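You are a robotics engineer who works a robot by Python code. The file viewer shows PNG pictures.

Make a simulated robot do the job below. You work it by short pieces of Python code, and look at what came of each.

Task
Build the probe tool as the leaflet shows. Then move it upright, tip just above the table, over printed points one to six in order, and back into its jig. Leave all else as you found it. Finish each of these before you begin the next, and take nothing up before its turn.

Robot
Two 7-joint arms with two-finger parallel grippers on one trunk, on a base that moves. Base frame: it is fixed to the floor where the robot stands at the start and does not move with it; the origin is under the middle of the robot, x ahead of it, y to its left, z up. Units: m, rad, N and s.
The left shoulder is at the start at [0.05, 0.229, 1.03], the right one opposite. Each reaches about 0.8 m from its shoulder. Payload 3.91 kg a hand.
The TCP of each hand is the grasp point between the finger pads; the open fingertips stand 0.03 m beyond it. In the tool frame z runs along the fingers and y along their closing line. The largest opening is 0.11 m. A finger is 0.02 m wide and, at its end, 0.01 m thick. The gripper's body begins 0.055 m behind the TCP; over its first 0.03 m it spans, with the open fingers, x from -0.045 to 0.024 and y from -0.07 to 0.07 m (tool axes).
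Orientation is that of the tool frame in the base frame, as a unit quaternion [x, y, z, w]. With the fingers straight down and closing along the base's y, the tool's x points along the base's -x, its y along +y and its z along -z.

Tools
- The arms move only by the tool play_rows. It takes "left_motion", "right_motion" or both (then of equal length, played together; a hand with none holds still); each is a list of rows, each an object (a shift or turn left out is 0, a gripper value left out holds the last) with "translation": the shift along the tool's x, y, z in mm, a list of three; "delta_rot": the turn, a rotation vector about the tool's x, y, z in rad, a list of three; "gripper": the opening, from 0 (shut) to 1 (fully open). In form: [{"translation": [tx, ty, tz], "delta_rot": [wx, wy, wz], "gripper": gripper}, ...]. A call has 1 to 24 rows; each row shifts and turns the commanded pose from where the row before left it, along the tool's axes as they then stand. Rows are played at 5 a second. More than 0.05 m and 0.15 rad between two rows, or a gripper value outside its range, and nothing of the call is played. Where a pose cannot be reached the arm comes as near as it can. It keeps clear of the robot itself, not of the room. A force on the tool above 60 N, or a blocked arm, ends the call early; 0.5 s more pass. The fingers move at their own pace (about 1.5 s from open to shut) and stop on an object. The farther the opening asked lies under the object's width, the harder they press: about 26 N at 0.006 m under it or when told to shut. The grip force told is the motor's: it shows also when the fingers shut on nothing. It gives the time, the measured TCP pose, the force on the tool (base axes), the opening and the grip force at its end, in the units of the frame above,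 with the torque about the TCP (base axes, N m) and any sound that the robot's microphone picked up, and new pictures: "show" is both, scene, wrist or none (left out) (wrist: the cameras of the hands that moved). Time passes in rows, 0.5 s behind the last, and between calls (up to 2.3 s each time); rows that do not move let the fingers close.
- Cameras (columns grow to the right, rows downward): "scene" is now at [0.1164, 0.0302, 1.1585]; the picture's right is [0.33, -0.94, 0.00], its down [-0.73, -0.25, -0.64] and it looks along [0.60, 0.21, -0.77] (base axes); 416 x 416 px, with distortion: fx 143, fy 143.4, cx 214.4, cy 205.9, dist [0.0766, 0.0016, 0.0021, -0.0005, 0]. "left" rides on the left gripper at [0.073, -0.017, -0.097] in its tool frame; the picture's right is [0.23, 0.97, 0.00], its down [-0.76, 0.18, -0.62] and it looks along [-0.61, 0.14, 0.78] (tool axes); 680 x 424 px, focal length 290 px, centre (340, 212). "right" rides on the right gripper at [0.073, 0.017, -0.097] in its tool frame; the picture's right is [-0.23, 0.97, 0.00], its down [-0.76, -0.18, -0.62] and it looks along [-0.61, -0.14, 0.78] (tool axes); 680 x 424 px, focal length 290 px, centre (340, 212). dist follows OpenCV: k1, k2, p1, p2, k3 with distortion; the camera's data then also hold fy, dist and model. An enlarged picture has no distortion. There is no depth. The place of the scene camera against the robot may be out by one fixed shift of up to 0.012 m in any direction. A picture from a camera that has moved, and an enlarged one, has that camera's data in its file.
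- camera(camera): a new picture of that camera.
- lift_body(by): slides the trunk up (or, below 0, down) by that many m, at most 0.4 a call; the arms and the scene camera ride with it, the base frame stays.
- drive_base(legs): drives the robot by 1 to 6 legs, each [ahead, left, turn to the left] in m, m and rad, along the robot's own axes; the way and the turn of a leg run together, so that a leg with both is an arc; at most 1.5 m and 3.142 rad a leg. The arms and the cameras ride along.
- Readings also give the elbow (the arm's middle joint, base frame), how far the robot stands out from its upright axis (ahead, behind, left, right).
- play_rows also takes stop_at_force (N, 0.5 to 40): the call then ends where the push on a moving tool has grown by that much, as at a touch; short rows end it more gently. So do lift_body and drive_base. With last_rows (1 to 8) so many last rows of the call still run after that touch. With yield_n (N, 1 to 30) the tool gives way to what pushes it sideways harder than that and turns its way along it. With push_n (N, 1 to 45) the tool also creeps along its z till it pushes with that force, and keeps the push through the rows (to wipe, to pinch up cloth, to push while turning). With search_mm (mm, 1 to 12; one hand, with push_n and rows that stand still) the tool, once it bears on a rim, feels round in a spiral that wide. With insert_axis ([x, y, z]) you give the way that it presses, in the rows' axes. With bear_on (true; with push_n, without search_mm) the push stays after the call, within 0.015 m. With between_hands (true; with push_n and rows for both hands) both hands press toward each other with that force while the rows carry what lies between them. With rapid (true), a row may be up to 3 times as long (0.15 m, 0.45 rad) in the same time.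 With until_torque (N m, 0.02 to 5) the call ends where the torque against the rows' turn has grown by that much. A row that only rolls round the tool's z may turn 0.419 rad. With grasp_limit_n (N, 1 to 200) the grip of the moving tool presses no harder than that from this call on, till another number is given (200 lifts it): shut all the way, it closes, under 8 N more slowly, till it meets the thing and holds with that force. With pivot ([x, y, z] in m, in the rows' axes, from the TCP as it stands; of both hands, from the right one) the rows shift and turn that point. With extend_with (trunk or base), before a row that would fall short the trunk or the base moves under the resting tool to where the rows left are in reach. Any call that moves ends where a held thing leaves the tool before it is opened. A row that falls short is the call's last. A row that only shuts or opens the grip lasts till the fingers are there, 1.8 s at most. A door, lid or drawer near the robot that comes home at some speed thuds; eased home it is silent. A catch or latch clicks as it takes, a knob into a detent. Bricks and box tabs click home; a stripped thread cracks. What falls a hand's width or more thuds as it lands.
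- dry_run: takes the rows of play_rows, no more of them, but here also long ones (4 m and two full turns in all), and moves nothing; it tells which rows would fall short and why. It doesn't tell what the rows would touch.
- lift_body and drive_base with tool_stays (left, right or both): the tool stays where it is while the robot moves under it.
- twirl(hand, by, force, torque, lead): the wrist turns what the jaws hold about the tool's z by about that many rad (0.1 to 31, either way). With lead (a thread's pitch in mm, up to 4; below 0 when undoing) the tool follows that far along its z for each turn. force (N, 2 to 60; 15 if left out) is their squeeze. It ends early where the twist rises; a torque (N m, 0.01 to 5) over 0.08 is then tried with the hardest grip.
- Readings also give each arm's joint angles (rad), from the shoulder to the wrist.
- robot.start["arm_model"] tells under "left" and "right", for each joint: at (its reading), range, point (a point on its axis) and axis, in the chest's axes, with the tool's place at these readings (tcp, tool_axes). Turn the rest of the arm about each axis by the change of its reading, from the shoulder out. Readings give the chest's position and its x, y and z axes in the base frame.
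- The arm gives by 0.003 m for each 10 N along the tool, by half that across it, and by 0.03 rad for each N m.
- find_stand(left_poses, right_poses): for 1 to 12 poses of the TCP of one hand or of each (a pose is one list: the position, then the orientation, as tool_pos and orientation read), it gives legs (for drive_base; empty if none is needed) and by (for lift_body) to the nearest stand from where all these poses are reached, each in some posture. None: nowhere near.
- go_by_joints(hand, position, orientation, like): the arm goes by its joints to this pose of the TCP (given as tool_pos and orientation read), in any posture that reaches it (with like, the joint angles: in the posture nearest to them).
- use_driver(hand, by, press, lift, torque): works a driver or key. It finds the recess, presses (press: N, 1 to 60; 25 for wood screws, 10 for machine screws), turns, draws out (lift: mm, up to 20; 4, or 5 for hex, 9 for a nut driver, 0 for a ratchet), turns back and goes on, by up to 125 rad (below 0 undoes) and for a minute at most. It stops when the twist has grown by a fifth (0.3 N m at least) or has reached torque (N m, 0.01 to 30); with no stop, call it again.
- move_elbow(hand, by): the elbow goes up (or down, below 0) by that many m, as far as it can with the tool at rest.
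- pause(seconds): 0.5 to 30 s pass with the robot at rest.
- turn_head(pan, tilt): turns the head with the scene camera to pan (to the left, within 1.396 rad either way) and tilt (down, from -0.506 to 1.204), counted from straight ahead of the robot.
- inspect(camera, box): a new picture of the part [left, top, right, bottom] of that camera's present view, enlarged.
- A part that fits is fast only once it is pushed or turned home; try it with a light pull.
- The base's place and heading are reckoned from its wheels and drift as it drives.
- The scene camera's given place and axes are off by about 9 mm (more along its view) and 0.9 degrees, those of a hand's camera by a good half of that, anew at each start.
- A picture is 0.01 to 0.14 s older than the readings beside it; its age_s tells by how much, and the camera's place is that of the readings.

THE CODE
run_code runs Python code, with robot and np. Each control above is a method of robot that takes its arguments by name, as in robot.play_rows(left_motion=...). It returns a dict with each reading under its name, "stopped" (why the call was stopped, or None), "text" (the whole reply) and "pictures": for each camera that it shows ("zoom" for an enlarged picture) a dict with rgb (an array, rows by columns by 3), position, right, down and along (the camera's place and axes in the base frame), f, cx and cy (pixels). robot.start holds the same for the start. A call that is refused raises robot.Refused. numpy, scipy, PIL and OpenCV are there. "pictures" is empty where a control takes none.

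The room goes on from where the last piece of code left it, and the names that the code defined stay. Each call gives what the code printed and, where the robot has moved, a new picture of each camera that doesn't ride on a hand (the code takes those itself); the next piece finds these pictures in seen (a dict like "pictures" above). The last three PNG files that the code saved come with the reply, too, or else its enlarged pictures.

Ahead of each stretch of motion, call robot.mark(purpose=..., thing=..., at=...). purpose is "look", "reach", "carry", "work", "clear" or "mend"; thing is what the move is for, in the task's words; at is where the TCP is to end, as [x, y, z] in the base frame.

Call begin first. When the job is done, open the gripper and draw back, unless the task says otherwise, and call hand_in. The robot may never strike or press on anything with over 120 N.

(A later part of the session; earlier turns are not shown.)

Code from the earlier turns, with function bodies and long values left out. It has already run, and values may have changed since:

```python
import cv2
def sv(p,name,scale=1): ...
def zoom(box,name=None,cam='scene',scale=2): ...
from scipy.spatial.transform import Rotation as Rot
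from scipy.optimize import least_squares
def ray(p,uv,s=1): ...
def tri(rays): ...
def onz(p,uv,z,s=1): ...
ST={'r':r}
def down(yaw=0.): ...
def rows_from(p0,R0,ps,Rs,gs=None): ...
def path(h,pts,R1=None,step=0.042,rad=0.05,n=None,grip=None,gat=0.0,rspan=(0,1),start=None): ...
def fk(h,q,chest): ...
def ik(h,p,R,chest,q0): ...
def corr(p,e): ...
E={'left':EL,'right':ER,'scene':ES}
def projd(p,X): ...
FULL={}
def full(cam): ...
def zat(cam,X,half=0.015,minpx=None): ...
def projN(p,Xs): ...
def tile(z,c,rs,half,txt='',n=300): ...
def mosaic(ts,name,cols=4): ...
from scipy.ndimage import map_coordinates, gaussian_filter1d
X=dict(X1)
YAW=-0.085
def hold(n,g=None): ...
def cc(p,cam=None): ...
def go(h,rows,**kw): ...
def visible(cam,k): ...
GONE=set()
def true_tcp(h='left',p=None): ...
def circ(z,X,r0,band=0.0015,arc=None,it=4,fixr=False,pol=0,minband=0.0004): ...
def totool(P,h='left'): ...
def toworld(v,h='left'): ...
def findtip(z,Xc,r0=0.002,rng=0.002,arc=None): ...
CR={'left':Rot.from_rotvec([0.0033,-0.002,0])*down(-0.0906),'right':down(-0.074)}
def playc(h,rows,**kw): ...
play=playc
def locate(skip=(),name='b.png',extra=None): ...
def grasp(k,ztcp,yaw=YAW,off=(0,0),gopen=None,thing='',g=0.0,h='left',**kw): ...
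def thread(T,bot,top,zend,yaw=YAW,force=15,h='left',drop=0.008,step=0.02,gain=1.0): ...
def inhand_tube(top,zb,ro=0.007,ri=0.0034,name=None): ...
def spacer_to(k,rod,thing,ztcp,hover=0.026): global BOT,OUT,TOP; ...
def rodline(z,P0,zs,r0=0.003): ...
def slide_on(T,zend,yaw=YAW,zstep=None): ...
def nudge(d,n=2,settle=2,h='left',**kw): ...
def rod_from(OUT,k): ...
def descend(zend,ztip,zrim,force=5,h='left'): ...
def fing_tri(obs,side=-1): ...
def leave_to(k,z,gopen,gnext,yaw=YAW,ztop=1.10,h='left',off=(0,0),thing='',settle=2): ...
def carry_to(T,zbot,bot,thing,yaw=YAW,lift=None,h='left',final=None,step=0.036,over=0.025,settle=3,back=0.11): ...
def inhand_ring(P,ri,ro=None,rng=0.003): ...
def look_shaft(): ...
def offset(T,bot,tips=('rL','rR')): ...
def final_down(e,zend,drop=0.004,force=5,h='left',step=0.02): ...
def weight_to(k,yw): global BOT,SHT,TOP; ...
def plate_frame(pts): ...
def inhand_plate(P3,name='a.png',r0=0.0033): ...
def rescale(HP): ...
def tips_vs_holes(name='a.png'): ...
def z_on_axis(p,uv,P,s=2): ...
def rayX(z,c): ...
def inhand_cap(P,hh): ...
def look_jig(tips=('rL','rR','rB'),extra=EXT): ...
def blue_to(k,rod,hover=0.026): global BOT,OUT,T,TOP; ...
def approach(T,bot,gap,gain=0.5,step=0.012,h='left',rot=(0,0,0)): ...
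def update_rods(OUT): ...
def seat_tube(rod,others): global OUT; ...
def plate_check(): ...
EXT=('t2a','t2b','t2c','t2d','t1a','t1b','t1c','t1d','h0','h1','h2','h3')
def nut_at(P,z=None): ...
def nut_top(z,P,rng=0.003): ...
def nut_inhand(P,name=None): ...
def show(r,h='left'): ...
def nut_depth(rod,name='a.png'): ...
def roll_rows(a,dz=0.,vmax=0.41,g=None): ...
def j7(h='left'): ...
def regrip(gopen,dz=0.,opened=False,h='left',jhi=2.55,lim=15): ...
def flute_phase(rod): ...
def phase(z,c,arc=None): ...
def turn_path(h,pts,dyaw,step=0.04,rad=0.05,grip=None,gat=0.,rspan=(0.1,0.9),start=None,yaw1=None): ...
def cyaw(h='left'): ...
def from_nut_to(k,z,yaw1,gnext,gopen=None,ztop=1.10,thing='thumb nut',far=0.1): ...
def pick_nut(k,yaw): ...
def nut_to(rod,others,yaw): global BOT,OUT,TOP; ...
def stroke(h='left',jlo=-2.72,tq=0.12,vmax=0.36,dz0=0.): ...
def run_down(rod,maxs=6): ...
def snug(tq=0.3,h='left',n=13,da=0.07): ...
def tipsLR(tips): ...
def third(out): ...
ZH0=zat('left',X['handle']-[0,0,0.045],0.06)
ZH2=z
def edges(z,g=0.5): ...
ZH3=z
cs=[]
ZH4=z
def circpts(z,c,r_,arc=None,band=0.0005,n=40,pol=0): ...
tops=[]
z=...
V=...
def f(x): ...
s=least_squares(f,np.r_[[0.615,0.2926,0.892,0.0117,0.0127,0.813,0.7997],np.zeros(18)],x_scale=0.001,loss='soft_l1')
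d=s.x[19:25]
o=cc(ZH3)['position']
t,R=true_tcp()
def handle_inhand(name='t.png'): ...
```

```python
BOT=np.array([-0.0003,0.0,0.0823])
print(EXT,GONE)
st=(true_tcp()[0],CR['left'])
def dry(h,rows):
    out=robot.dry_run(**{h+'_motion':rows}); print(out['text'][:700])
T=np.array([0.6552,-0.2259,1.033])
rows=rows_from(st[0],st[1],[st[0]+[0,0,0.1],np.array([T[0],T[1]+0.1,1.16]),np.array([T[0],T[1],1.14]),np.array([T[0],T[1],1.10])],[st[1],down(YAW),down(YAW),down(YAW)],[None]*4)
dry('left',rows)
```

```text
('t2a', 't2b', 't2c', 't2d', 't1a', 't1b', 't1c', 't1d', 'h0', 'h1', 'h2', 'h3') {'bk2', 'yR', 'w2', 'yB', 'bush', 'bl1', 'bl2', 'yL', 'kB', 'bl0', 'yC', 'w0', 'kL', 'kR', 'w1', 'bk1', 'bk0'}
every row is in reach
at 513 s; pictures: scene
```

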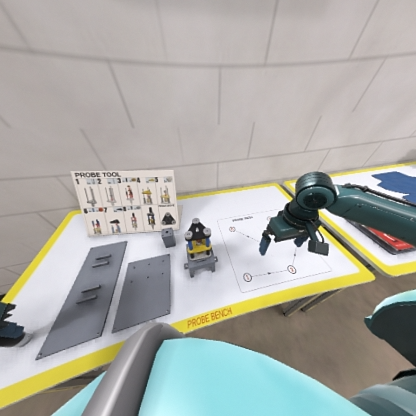

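```python
r=ST['r']
chest=(np.array(r['chest position']),np.array(r['chest axes']))
q=np.array(r['left_joint angles']); print(fk('left',q,chest)[0], fk('left',q,(chest[0],chest[1].T))[0])
for u in np.linspace(0,1,8):
    p=np.array([0.615,0.292,0.98])*(1-u)+np.array([0.655,-0.226,1.14])*u
    q,e=ik('left',p,down(0.2),chest,q); print(p.round(3),q.round(2),round(e,4))
```

```text
[0.5478 0.3454 0.8815] [0.6153 0.2943 0.8815]
[0.615 0.292 0.98 ] [ 1.21  1.31 -1.43  1.79  1.44 -1.39  0.61] 0.0001
[0.621 0.218 1.003] [ 1.26  1.2  -1.42  1.92  1.42 -1.48  0.85] 0.0
[0.626 0.144 1.026] [ 1.32  1.04 -1.41  1.99  1.43 -1.57  1.07] 0.0
[0.632 0.07  1.049] [ 1.37  0.83 -1.4   1.98  1.46 -1.65  1.27] 0.0
[ 0.638 -0.004  1.071] [ 1.43  0.6  -1.4   1.91  1.49 -1.7   1.43] 0.0
[ 0.644 -0.078  1.094] [ 1.48  0.36 -1.39  1.78  1.52 -1.73  1.53] 0.0
[ 0.649 -0.152  1.117] [ 1.54  0.13 -1.38  1.58  1.54 -1.76  1.58] 0.0
[ 0.655 -0.226  1.14 ] [ 1.6  -0.12 -1.37  1.32  1.55 -1.77  1.56] 0.0001
at 513 s; pictures: none, as the robot has not moved
```

```python
YS=1.2
st=(true_tcp()[0],CR['left']); R1=down(YS); t=np.array([T[0],T[1],1.033+0.056])-R1.apply(BOT); p0=st[0]
d=(t-p0)*[1,1,0]; d/=np.linalg.norm(d)
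rows=path('left',[[p0[0],p0[1],0.99],t-d*0.16+[0,0,0.012],t+[0,0,0.012],t],R1,step=0.04,rad=[0.05,0.08,0.012],start=st,rspan=(0.12,0.85))+hold(2)
print(len(rows),robot.dry_run(left_motion=rows[:24])['text'])
robot.mark(purpose='carry',thing='handle',at=[0.6552,-0.2259,1.107])
r=go('left',rows)
p=full('left'); sv(p,'l.png',1.5)
out,ts=look_jig(); mosaic(ts,'t.png')
```

```text
21 every row is in reach
t=516.8 left p=[ 0.6564 -0.2261  1.1733] rot=[-0.0021  0.0021  1.201 ] err=[-3.  1.  1.] F=[-0.2, 0.3, -0.8] T=[0.01, 0.0, -0.01] w=0.0283 gf=26.2 q=[ 1.74  0.08 -1.45  1.45  1.73 -1.72  2.66]
resect ['t2b', 'h0', 'h1', 'h2', 'h3'] (array([ 0.  ,  0.02,  0.11, -0.34,  0.09,  0.06]), np.float64(0.3))
rL 0.68 seen - model [-0.42  0.27  0.  ]
rR 1.0 seen - model [0.23 0.5  0.  ]
rB 1.0 seen - model [ 0.72 -0.62  0.  ]
true [ 0.657  -0.2264  1.1727] [-0.0042  0.0013  1.2029]
at 517 s; pictures: scene, l.png, t.png
```

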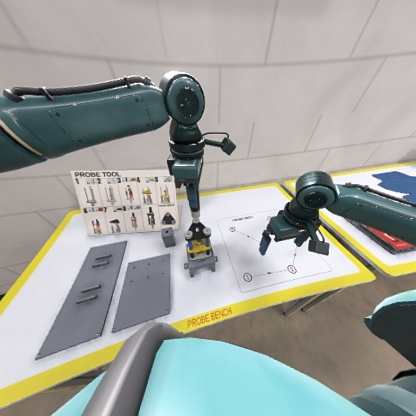

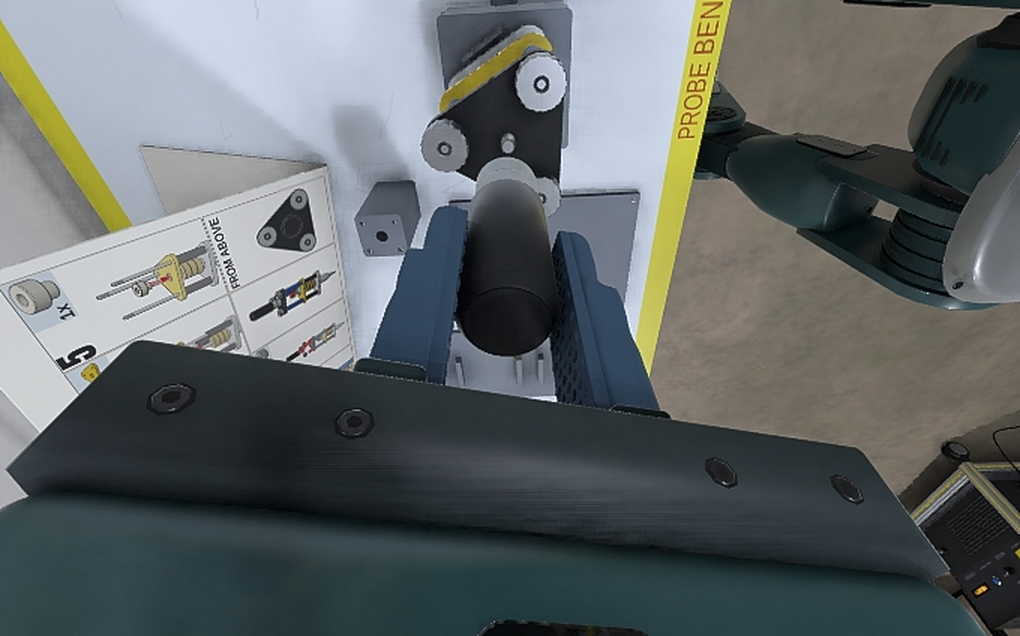

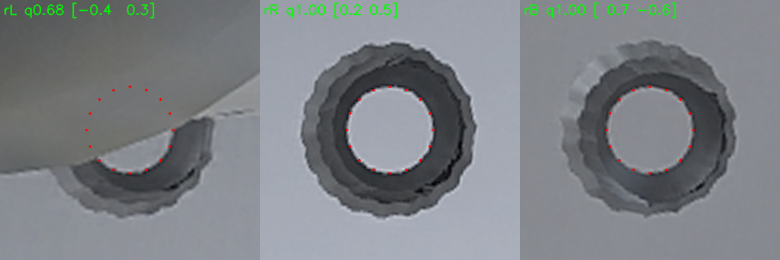

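```python
print({k:v[0] for k,v in out.items()}, X['rL'],X['rR'],X['rB'])
cen=np.mean([v[0] for v in out.values()],0); print('centroid',cen,'third',third(out['rR'][0],out['rB'][0]) if False else '')
z=zat('left',T,0.012); sv(z,'z.png',1.5); ts=[]
for r0 in (0.003,0.0033,0.004):
    c,rr,e,q=circ(z,[cen[0],cen[1],1.033],r0,band=0.0006); print(c,rr,q); ts.append(tile(z,c,[rr],0.008,n=300))
mosaic(ts,'m.png')
a,b=out['rR'][0],out['rB'][0]; print(np.linalg.norm(a-b)); n_=np.cross([0,0,1],b-a); c2=(a+b)/2+n_/np.sqrt(12); print('centre from two',c2)
z2=handle_inhand()
```

```text
{'rL': array([ 0.6422, -0.1942,  1.0336]), 'rR': array([ 0.6359, -0.2527,  1.0336]), 'rB': array([ 0.6898, -0.2289,  1.0336])} [ 0.6426 -0.1945  1.0336] [ 0.6357 -0.2532  1.0336] [ 0.689  -0.2283  1.0336]
centroid [ 0.656  -0.2253  1.0336] third 
[ 0.6562 -0.2253  1.033 ] 0.002974524957201811 1.0
[ 0.6562 -0.2253  1.033 ] 0.0029743763997381613 1.0
[ 0.6561 -0.2258  1.033 ] 0.0040305200980673035 0.7
0.058860022464252364
centre from two [ 0.656  -0.2253  1.0336]
top [  0.02  -0.38 -10.3 ] 11.74 0.79 scaled [ -0.2   -0.33 -10.03]
seam [-0.34  0.04 68.3 ] 0.9428571428571428
at 517 s; pictures: m.png, z.png, t.png
```

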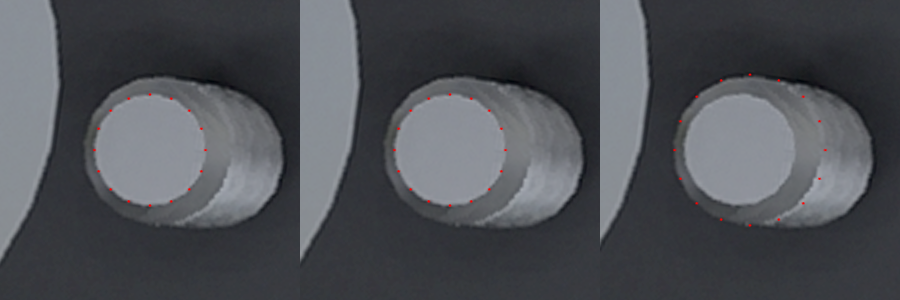

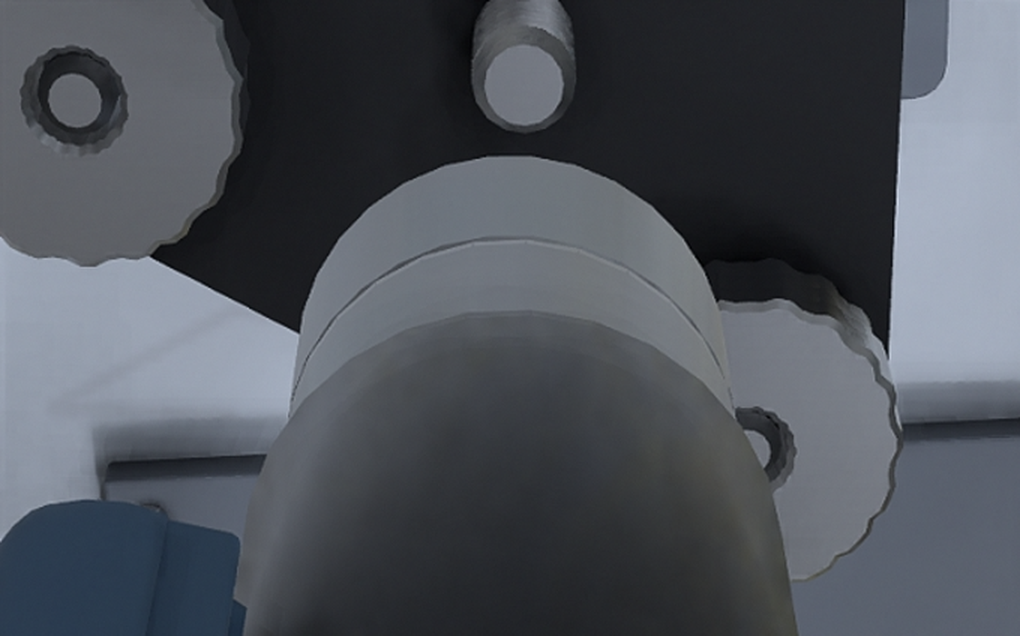

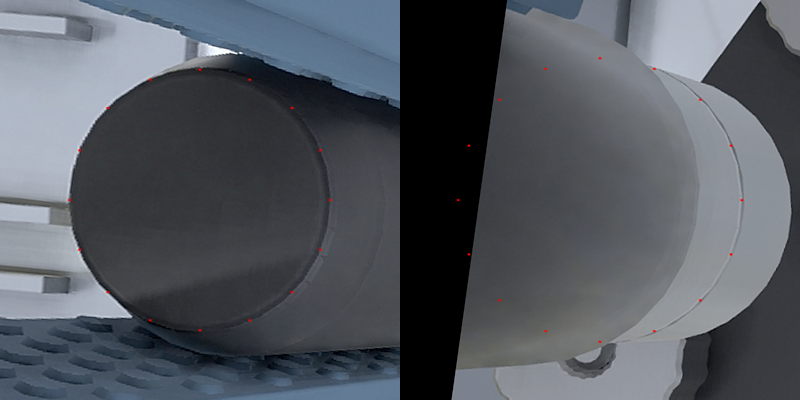

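```python
for k in ('rR','rB'): X[k]=out[k][0]
X['rL']=3*np.array([0.6561,-0.2253,1.0336])-X['rR']-X['rB']
T=np.array([0.6561,-0.2253,1.033])
def tilt(R): a=R.apply([0,0,-1]); return np.array([-a[1],a[0],0])
print(tilt(true_tcp()[1]),toworld(BOT))
r=approach(T,BOT,0.005,gain=0.55,step=0.015,rot=-0.5*tilt(true_tcp()[1]))
def stud_now():
    out,ts=look_jig(tips=('rR','rB')); a,b=out['rR'][0],out['rB'][0]; o=cc(FULL['left'],'left')['position']
    s_=0.05888/np.linalg.norm(a-b); c2=(a+b)/2+np.cross([0,0,1],b-a)/np.sqrt(12); print('pitch',np.linalg.norm(a-b),'centre',c2); mosaic(ts,'t.png'); return c2
c2=stud_now(); e=toworld(BOT)-c2; print('foot - stud',(e*1000).round(2),tilt(true_tcp()[1]))
sv(FULL['left'],'l.png',1.5)
```

```text
[-0.004  -0.0012  0.    ] [ 0.6572 -0.2265  1.0904]
correction [ -0.54   0.47 -52.38]
t=518.5 left p=[ 0.6551 -0.2248  1.1184] rot=[-0.0021  0.0021  1.201 ] err=[-5. -0.  1.] F=[0.1, 0.1, -1.1] T=[0.04, 0.01, 0.01] w=0.0283 gf=26.8 q=[ 1.67  0.1  -1.52  1.5   1.66 -1.63  2.68]
resect ['t2b', 't2d', 'h0', 'h1', 'h2', 'h3'] (array([ 0.41, -0.22,  0.03,  0.59,  1.28,  0.55]), np.float64(1.1))
rR 1.0 seen - model [-0.39 -0.03  0.  ]
rB 1.0 seen - model [-0.3   0.01  0.  ]
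true [ 0.6549 -0.2252  1.12  ] [-0.0048  0.0007  1.2024]
pitch 0.058961922038254455 centre [ 0.6556 -0.2252  1.0336]
foot - stud [-0.43 -0.05  4.11] [-0.0041 -0.002   0.    ]
at 519 s; pictures: scene, t.png, l.png
```

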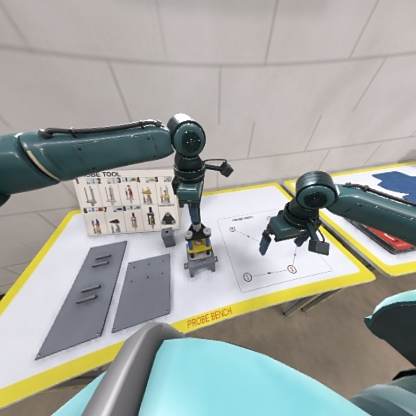

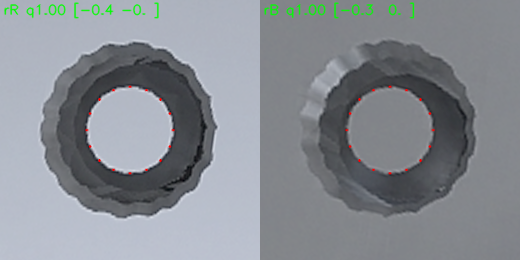

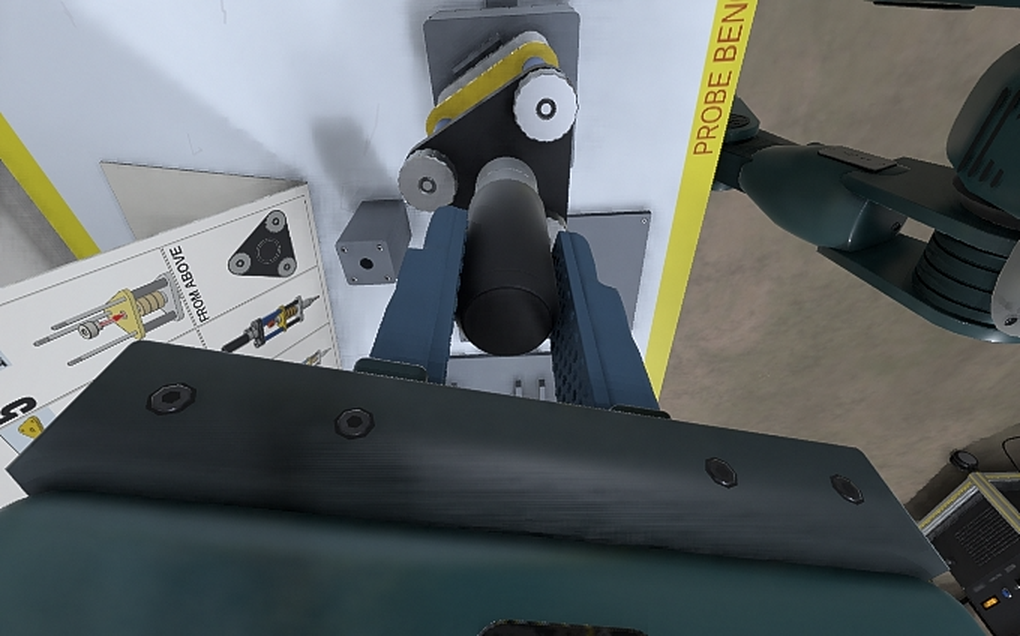

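```python
r=final_down(e*0.6,1.1005,drop=0.003,force=4,step=0.004)
c2=stud_now(); print('foot',toworld(BOT),(toworld(BOT)-c2)*1000); z2=handle_inhand()
```

```text
t=520.7 left p=[ 0.6556 -0.2258  1.1076] rot=[0.    0.    1.201] err=[-2. -1.  1.] F=[0.0, 0.1, 0.1] T=[0.08, -0.03, 0.02] w=0.0283 gf=26.4 q=[ 1.65  0.1  -1.54  1.5   1.64 -1.62  2.68]
  stopped in row 8 (left hand): the force on the tool changed by as much as was asked; the commanded pose now lies on the row's line, as far along as the tool got
resect ['t2b', 't2d', 'h0', 'h1', 'h2', 'h3'] (array([-0.08, -0.09, -0.28,  0.62, -0.76, -1.44]), np.float64(0.7))
rR 1.0 seen - model [-0.22 -0.58  0.  ]
rB 1.0 seen - model [-0.14 -0.51  0.  ]
true [ 0.6557 -0.2261  1.1078] [-0.0024 -0.0012  1.2037]
pitch 0.05895891037658211 centre [ 0.6558 -0.2258  1.0336]
foot [ 0.6559 -0.2259  1.0255] [ 0.1568 -0.1213 -8.0647]
top [  0.04  -0.35 -10.3 ] 11.76 0.79 scaled [ -0.07  -0.33 -10.17]
seam [-0.18  0.04 68.3 ] 0.7857142857142857
at 521 s; pictures: scene, z.png, t.png
```

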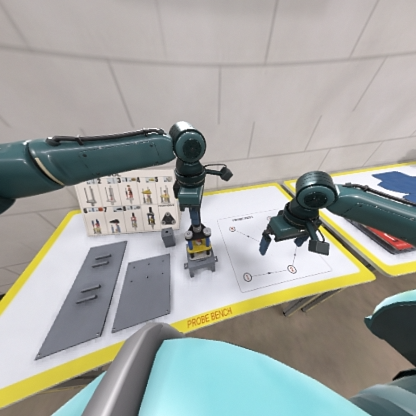

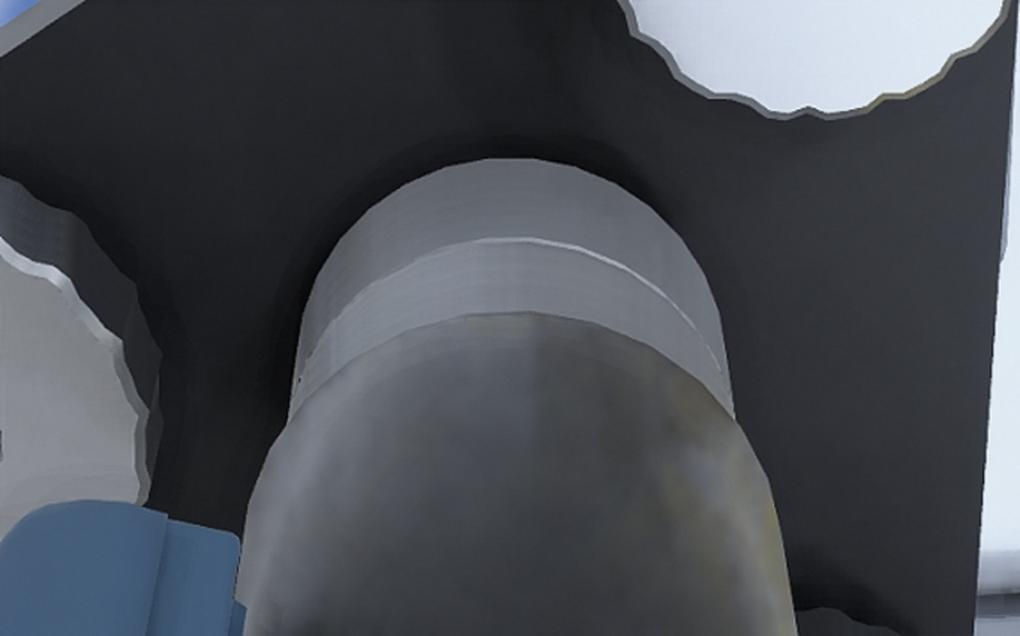

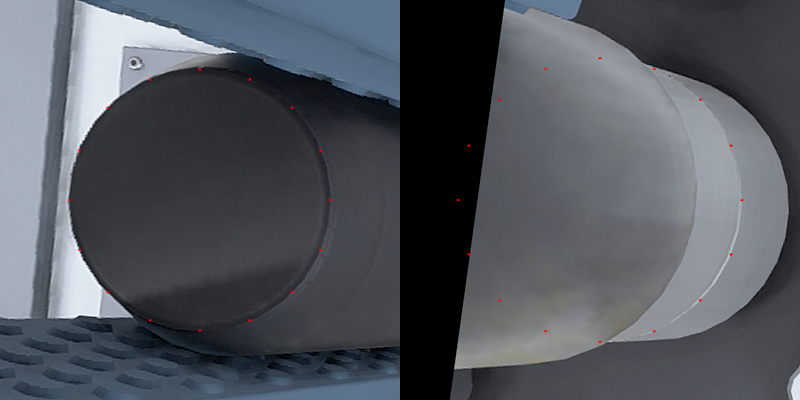

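```python
def handle_depth(name='t.png'):
    full('left'); ts=[]; got={}
    for k in ('rL','rR','rB'):
        if not visible('left',k): continue
        z=zat('left',X[k],0.008); c,rr,e,q=findtip(z,X[k],0.002,rng=0.0025); ts.append(tile(z,c,[rr],0.006,f'{k} q{q:.2f}',n=260))
        if q>0.85: got[k]=c
    o=cc(FULL['left'],'left')['position']; ks=list(got)
    P=toworld([0,0,-0.0103]); z=zat('left',P,0.02); c,rr,e,q=circ(z,P,0.01176,band=0.002); ts.append(tile(z,c,[rr],0.018,f'q{q:.2f}',n=260))
    ctop=o+(c-o)*0.01176/rr; msg=f'top in hand {(totool(ctop)*1000).round(2)} on axis z {(totool(o+(c-o)*(1-totool(c)[0]/(totool(c)[0]-totool(o)[0])))*1000).round(2)}'
    ctop=o+(c-o)*(1-totool(c)[0]/(totool(c)[0]-totool(o)[0]))
    if len(ks)>=2:
        s_=0.05890/np.mean([np.linalg.norm(got[a]-got[b]) for i,a in enumerate(ks) for b in ks[i+1:]])
        ztip=o[2]+(1.0336-o[2])*s_; msg+=f' | top above tips {1000*(ctop[2]-ztip):.2f}'
    print(ks,msg,'| top z',round(ctop[2],4)); mosaic(ts,name); return ctop
handle_depth()
robot.mark(purpose='work',thing='handle',at=[0.6558,-0.2258,1.102])
r,a=stroke(dz0=0.0012,tq=0.15,vmax=0.36); TOT=a
handle_depth(); sv(FULL['left'],'l.png',1.5)
```

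```text
['rR', 'rB'] top in hand [  0.03  -0.35 -10.29] on axis z [ -0.    -0.34 -10.25] | top above tips 84.27 | top z 1.118
t=524.4 left p=[ 0.657  -0.226   1.1057] rot=[ 0.0024 -0.      2.0827] err=[-1.  1.  3.] F=[0.2, 1.0, -0.2] T=[-0.1, -0.21, 0.02] w=0.0283 gf=26.5 q=[ 1.59  0.09 -1.47  1.5   1.58 -1.68 -2.72]
  turned 5.4
['rR', 'rB'] top in hand [  0.16  -0.39 -10.47] on axis z [ -0.    -0.35 -10.27] | top above tips 83.17 | top z 1.1165
at 524 s; pictures: scene, t.png, l.png
```

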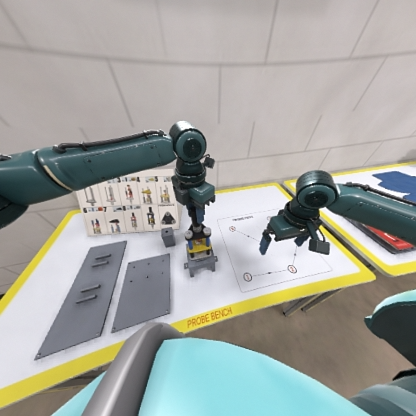

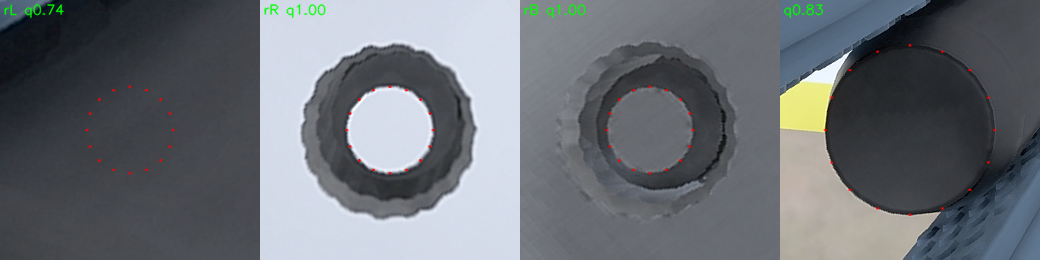

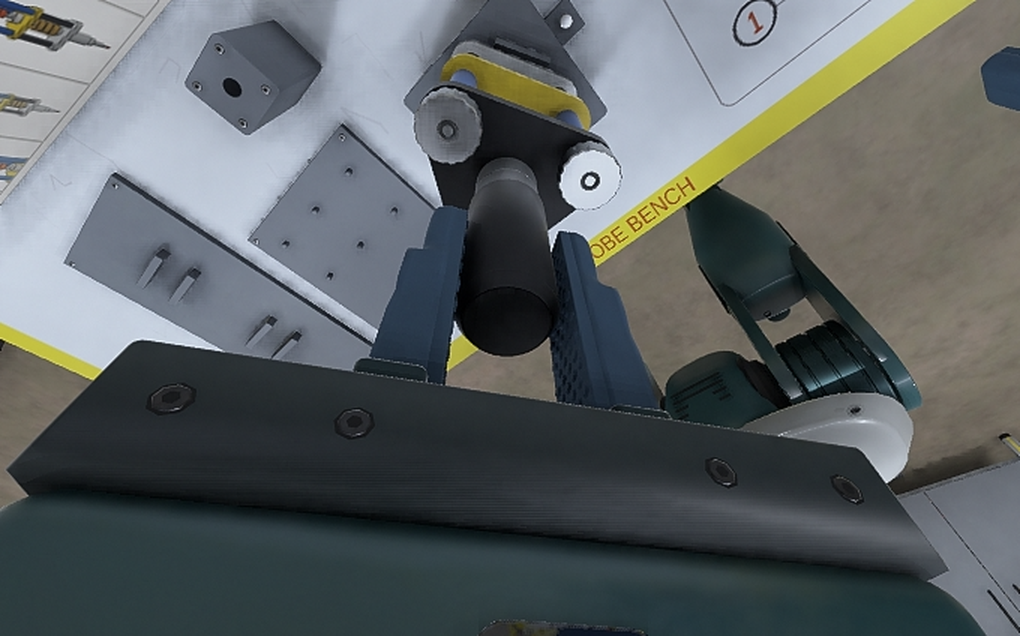

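```python
for i in range(3):
    regrip(0.33,dz=0.0011,jhi=2.72,lim=15)
    r,a=stroke(tq=0.15,vmax=0.36); TOT+=a
    handle_depth(); print('== total',round(TOT,1))
    if r['stopped']: break
```

```text
t=529.3 left p=[ 0.656  -0.2247  1.1055] rot=[0.0064 0.     1.2426] err=[3. 3. 5.] F=[0.2, -0.2, -0.7] T=[0.02, 0.03, 0.05] w=0.0287 gf=15.0 q=[ 1.64  0.1  -1.53  1.5   1.64 -1.63  2.72]
t=533.3 left p=[ 0.655  -0.2258  1.1043] rot=[-0.     -0.0024  2.0854] err=[-0. -2.  3.] F=[1.0, 0.8, -0.3] T=[0.05, -0.02, 0.02] w=0.0285 gf=15.1 q=[ 1.58  0.09 -1.47  1.5   1.58 -1.68 -2.71]
  turned 5.43
['rR', 'rB'] top in hand [  0.87  -0.37 -11.7 ] on axis z [  0.    -0.16 -10.62] | top above tips 81.24 | top z 1.1139
== total 10.8
t=538.3 left p=[ 0.6552 -0.2254  1.1042] rot=[0.0021 0.0021 1.2398] err=[-2.  2.  7.] F=[-0.3, 0.2, 0.0] T=[0.01, -0.01, -0.01] w=0.0285 gf=14.8 q=[ 1.64  0.1  -1.54  1.5   1.64 -1.61  2.72]
t=542.3 left p=[ 0.6563 -0.2257  1.1038] rot=[-0.      0.0024  2.0827] err=[-4.  0.  6.] F=[-1.0, 0.4, 0.2] T=[-0.01, 0.01, 0.03] w=0.0285 gf=15.1 q=[ 1.58  0.1  -1.48  1.5   1.57 -1.66 -2.72]
  turned 5.44
['rR', 'rB'] top in hand [  1.14  -0.37 -11.87] on axis z [  0.    -0.09 -10.45] | top above tips 79.91 | top z 1.1141
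== total 16.3
t=547.2 left p=[ 0.656  -0.2253  1.1035] rot=[0.0021 0.     1.2398] err=[-0.  1.  7.] F=[0.1, 0.1, 0.3] T=[0.0, 0.0, -0.01] w=0.0284 gf=15.3 q=[ 1.61  0.1  -1.52  1.5   1.61 -1.63  2.72]
t=551.4 left p=[ 0.6555 -0.2251  1.1027] rot=[-0.      0.0024  2.0782] err=[-4.  0.  3.] F=[-0.9, -0.4, 0.0] T=[-0.01, 0.01, 0.05] w=0.0283 gf=15.6 q=[ 1.6   0.1  -1.5   1.5   1.6  -1.64 -2.73]
  turned 5.45
['rR', 'rB'] top in hand [  1.04  -0.38 -12.16] on axis z [  0.    -0.13 -10.88] | top above tips 78.91 | top z 1.1114
== total 21.7
at 551 s; pictures: scene, t.png
```

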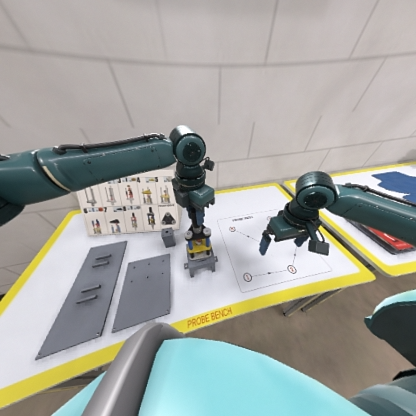

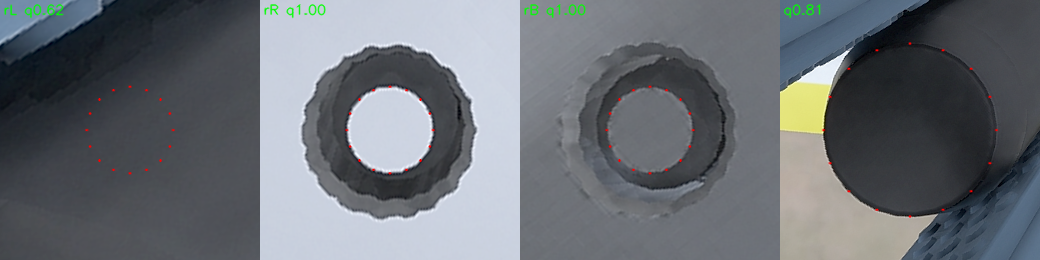

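```python
regrip(0.33,dz=0.0011,jhi=2.72,lim=200)
r,a=stroke(tq=0.22,vmax=0.3); TOT+=a
handle_depth(); print('== total',round(TOT,1))
z2=zoom([300,90,375,150],'z.png','left',1.5)
```

```text
t=555.9 left p=[ 0.6562 -0.2252  1.1022] rot=[ 0.     -0.0021  1.2426] err=[-1. -2.  5.] F=[-0.6, 0.9, -0.2] T=[0.01, -0.02, 0.04] w=0.0281 gf=26.0 q=[ 1.61  0.09 -1.53  1.5   1.61 -1.62  2.73]
t=559.2 left p=[ 0.6548 -0.2256  1.1014] rot=[ 0.0024  0.0048 -2.1033] err=[  3.  -2. 667.] F=[-0.4, 1.2, 1.5] T=[0.0, 0.0, -0.29] w=0.0281 gf=25.8 q=[ 1.57  0.09 -1.5   1.5   1.57 -1.65 -0.62]
  stopped in row 15 (left hand): the torque grew by the amount asked; the commanded pose is now the measured one
  turned 3.35
['rL', 'rB'] top in hand [ -0.02   0.16 -10.62] on axis z [ -0.     0.16 -10.65] | top above tips 78.21 | top z 1.1111
== total 25.1
at 559 s; pictures: scene, t.png, z.png
```

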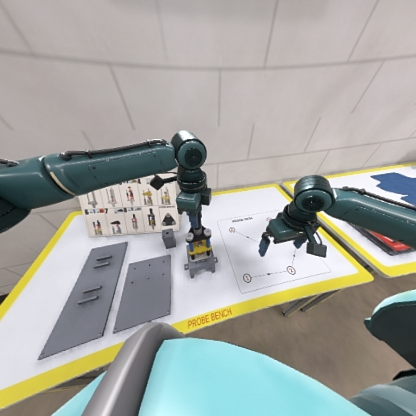

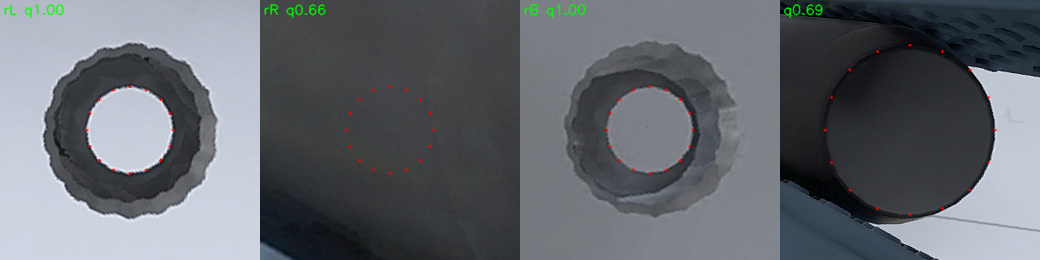

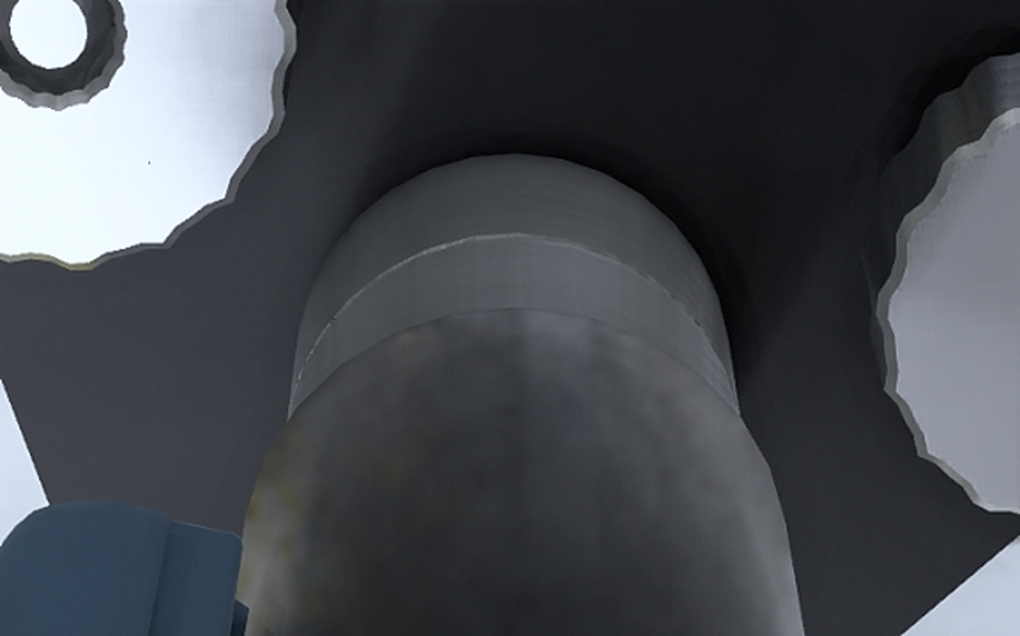

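```python
r=snug(tq=0.15,n=8,da=0.06)
handle_depth(); sv(FULL['left'],'l.png',1.5)
```

```text
t=560.2 left p=[ 0.6549 -0.2255  1.1013] rot=[ 0.0049  0.     -2.1884] err=[ -3.  -4. 155.] F=[-0.9, -0.5, 0.7] T=[0.05, 0.02, -0.1] w=0.0281 gf=26.1 q=[ 1.57  0.1  -1.49  1.51  1.56 -1.65 -0.71]
  stopped in row 4 (left hand): the torque grew by the amount asked; the commanded pose is now the measured one
  turned 0.08
['rL', 'rB'] top in hand [  0.81  -0.23 -11.46] on axis z [ -0.    -0.03 -10.45] | top above tips 78.01 | top z 1.1112
at 560 s; pictures: scene, t.png, l.png
```

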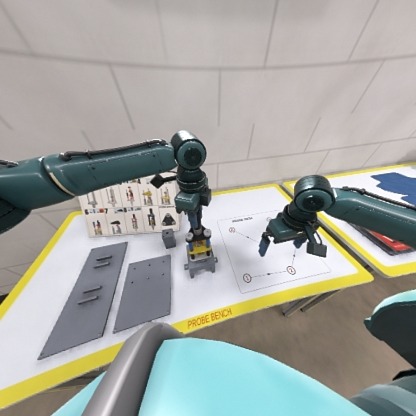

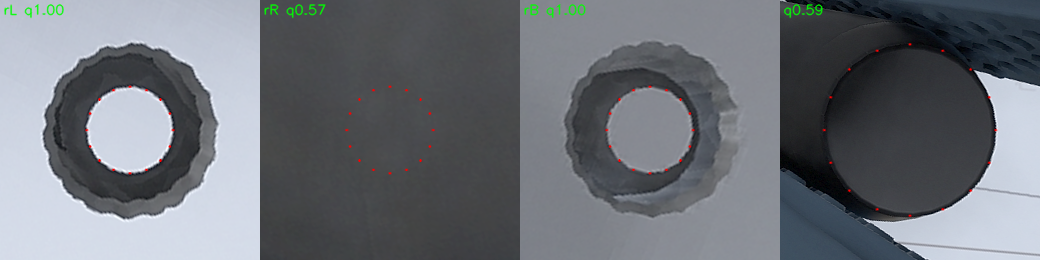

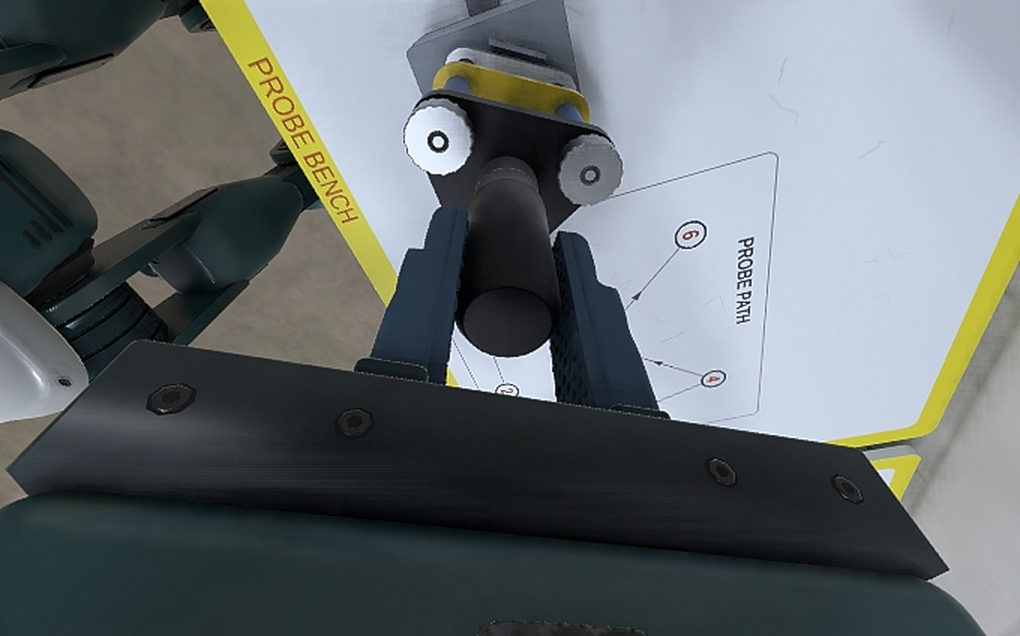

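```python
r=snug(tq=0.33,n=12,da=0.06)
handle_depth(); sv(FULL['left'],'l.png',1.5)
```

```text
t=561.1 left p=[ 0.6547 -0.2254  1.1013] rot=[ 0.      0.0025 -2.2483] err=[ -0.   4. 120.] F=[-0.4, -0.9, 0.3] T=[-0.04, -0.01, -0.1] w=0.0281 gf=26.7 q=[ 1.57  0.1  -1.49  1.51  1.56 -1.65 -0.77]
  stopped in row 3 (left hand): the torque grew by the amount asked; the commanded pose is now the measured one
  turned 0.06
['rL', 'rB'] top in hand [  1.17  -0.36 -11.78] on axis z [ -0.    -0.07 -10.32] | top above tips 77.94 | top z 1.1115
at 561 s; pictures: scene, t.png, l.png
```

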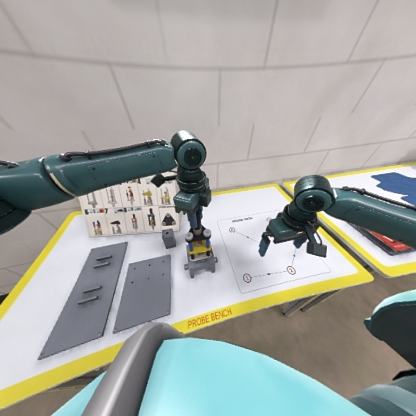

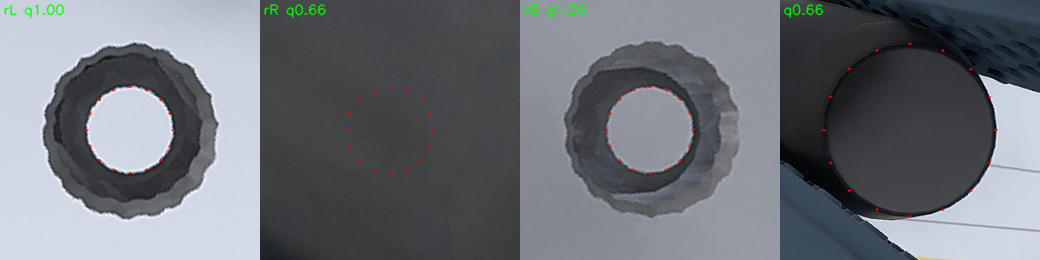

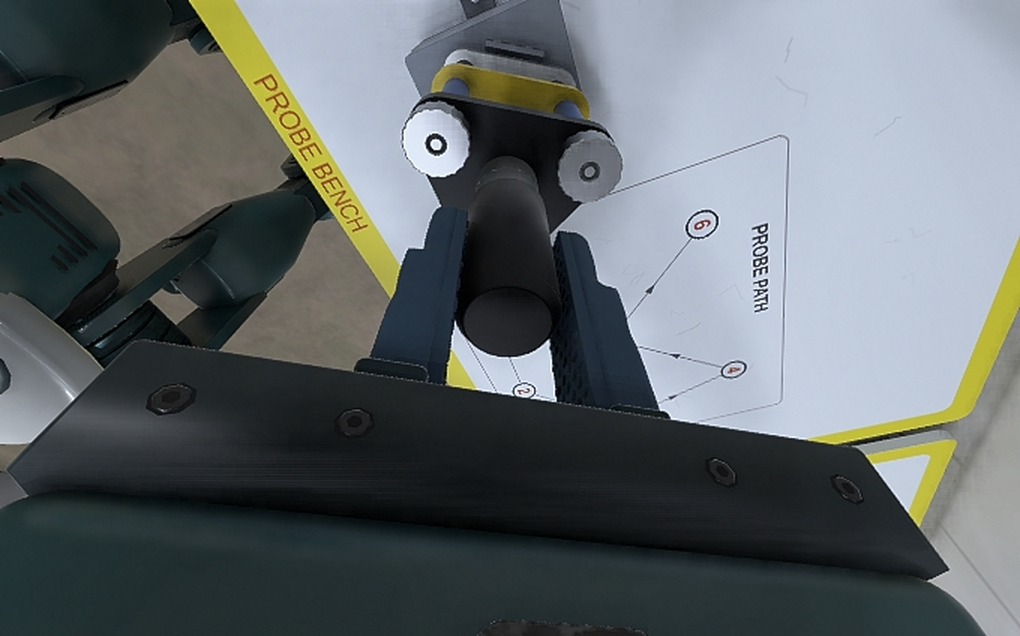

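```python
look_jig(tips=())
pr=full('right'); sv(pr,'r.png',1.5); full('scene')
ts=[];PM={}
for cam in ('left','right','scene'):
    for k in ['P1','P2','P3','P4','P5','P6']:
        u,v=projd(corr(FULL[cam],E[cam]),X[k]); H,W=FULL[cam]['rgb'].shape[:2]
        if not(10<u<W-10 and 10<v<H-10): ts.append(np.zeros((170,170,3),np.uint8)); continue
        z=zat(cam,X[k],0.025); c,rr,e,q=circ(z,X[k],0.0155,band=0.004,pol=1); c,rr,e,q=circ(z,c,rr,band=0.001,pol=1)
        PM[cam,k]=(c,rr,e,z); print(cam,k,X[k],((c-X[k])*1000).round(1),round(rr*1000,1),round(e,2)); ts.append(tile(z,c,[rr],0.025,f'{cam} {k}',n=170))
mosaic(ts,'t.png',cols=6)
z=zoom([205,200,345,305],'z.png','scene',2.4)
```

```text
resect [] None
true [ 0.6573 -0.2267  1.1012] [-0.0015 -0.0006 -2.2478]
left P1 [ 0.5405 -0.3859  0.8004] [0.9 1.  0. ] 15.6 0.24
left P2 [ 0.5144 -0.574   0.8004] [ 2.6 -2.7  0. ] 15.9 0.17
left P3 [ 0.6151 -0.6937  0.8004] [0.4 2.2 0. ] 15.6 0.21
left P4 [ 0.7787 -0.6578  0.8004] [ 2.4 -2.   0. ] 15.8 0.1
left P5 [ 0.6484 -0.5357  0.8004] [-0.9 -1.5  0. ] 15.7 0.21
left P6 [ 0.7781 -0.4269  0.8004] [ 2.6 -1.4  0. ] 15.8 0.12
right P1 [ 0.5405 -0.3859  0.8004] [ 1.2 -0.3  0. ] 15.8 0.15
right P2 [ 0.5144 -0.574   0.8004] [0.8 0.1 0. ] 15.8 0.13
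right P3 [ 0.6151 -0.6937  0.8004] [ 0.2 -0.   0. ] 15.9 0.13
right P4 [ 0.7787 -0.6578  0.8004] [ 0.6 -0.4  0. ] 15.9 0.12
right P5 [ 0.6484 -0.5357  0.8004] [ 0.5 -0.1  0. ] 15.8 0.15
right P6 [ 0.7781 -0.4269  0.8004] [ 0.5 -0.1  0. ] 15.7 0.13
scene P1 [ 0.5405 -0.3859  0.8004] [ 0.  -0.5  0. ] 15.8 0.15
scene P2 [ 0.5144 -0.574   0.8004] [-0.3 -0.8  0. ] 15.7 0.13
scene P3 [ 0.6151 -0.6937  0.8004] [-0.8 -0.4  0. ] 15.5 0.23
scene P4 [ 0.7787 -0.6578  0.8004] [-1.2 -0.3  0. ] 16.0 0.24
scene P5 [ 0.6484 -0.5357  0.8004] [-1.1 -0.9  0. ] 18.1 0.25
scene P6 [ 0.7781 -0.4269  0.8004] [ 0.2 -0.1  0. ] 15.8 0.21
at 561 s; pictures: r.png, t.png, z.png
```

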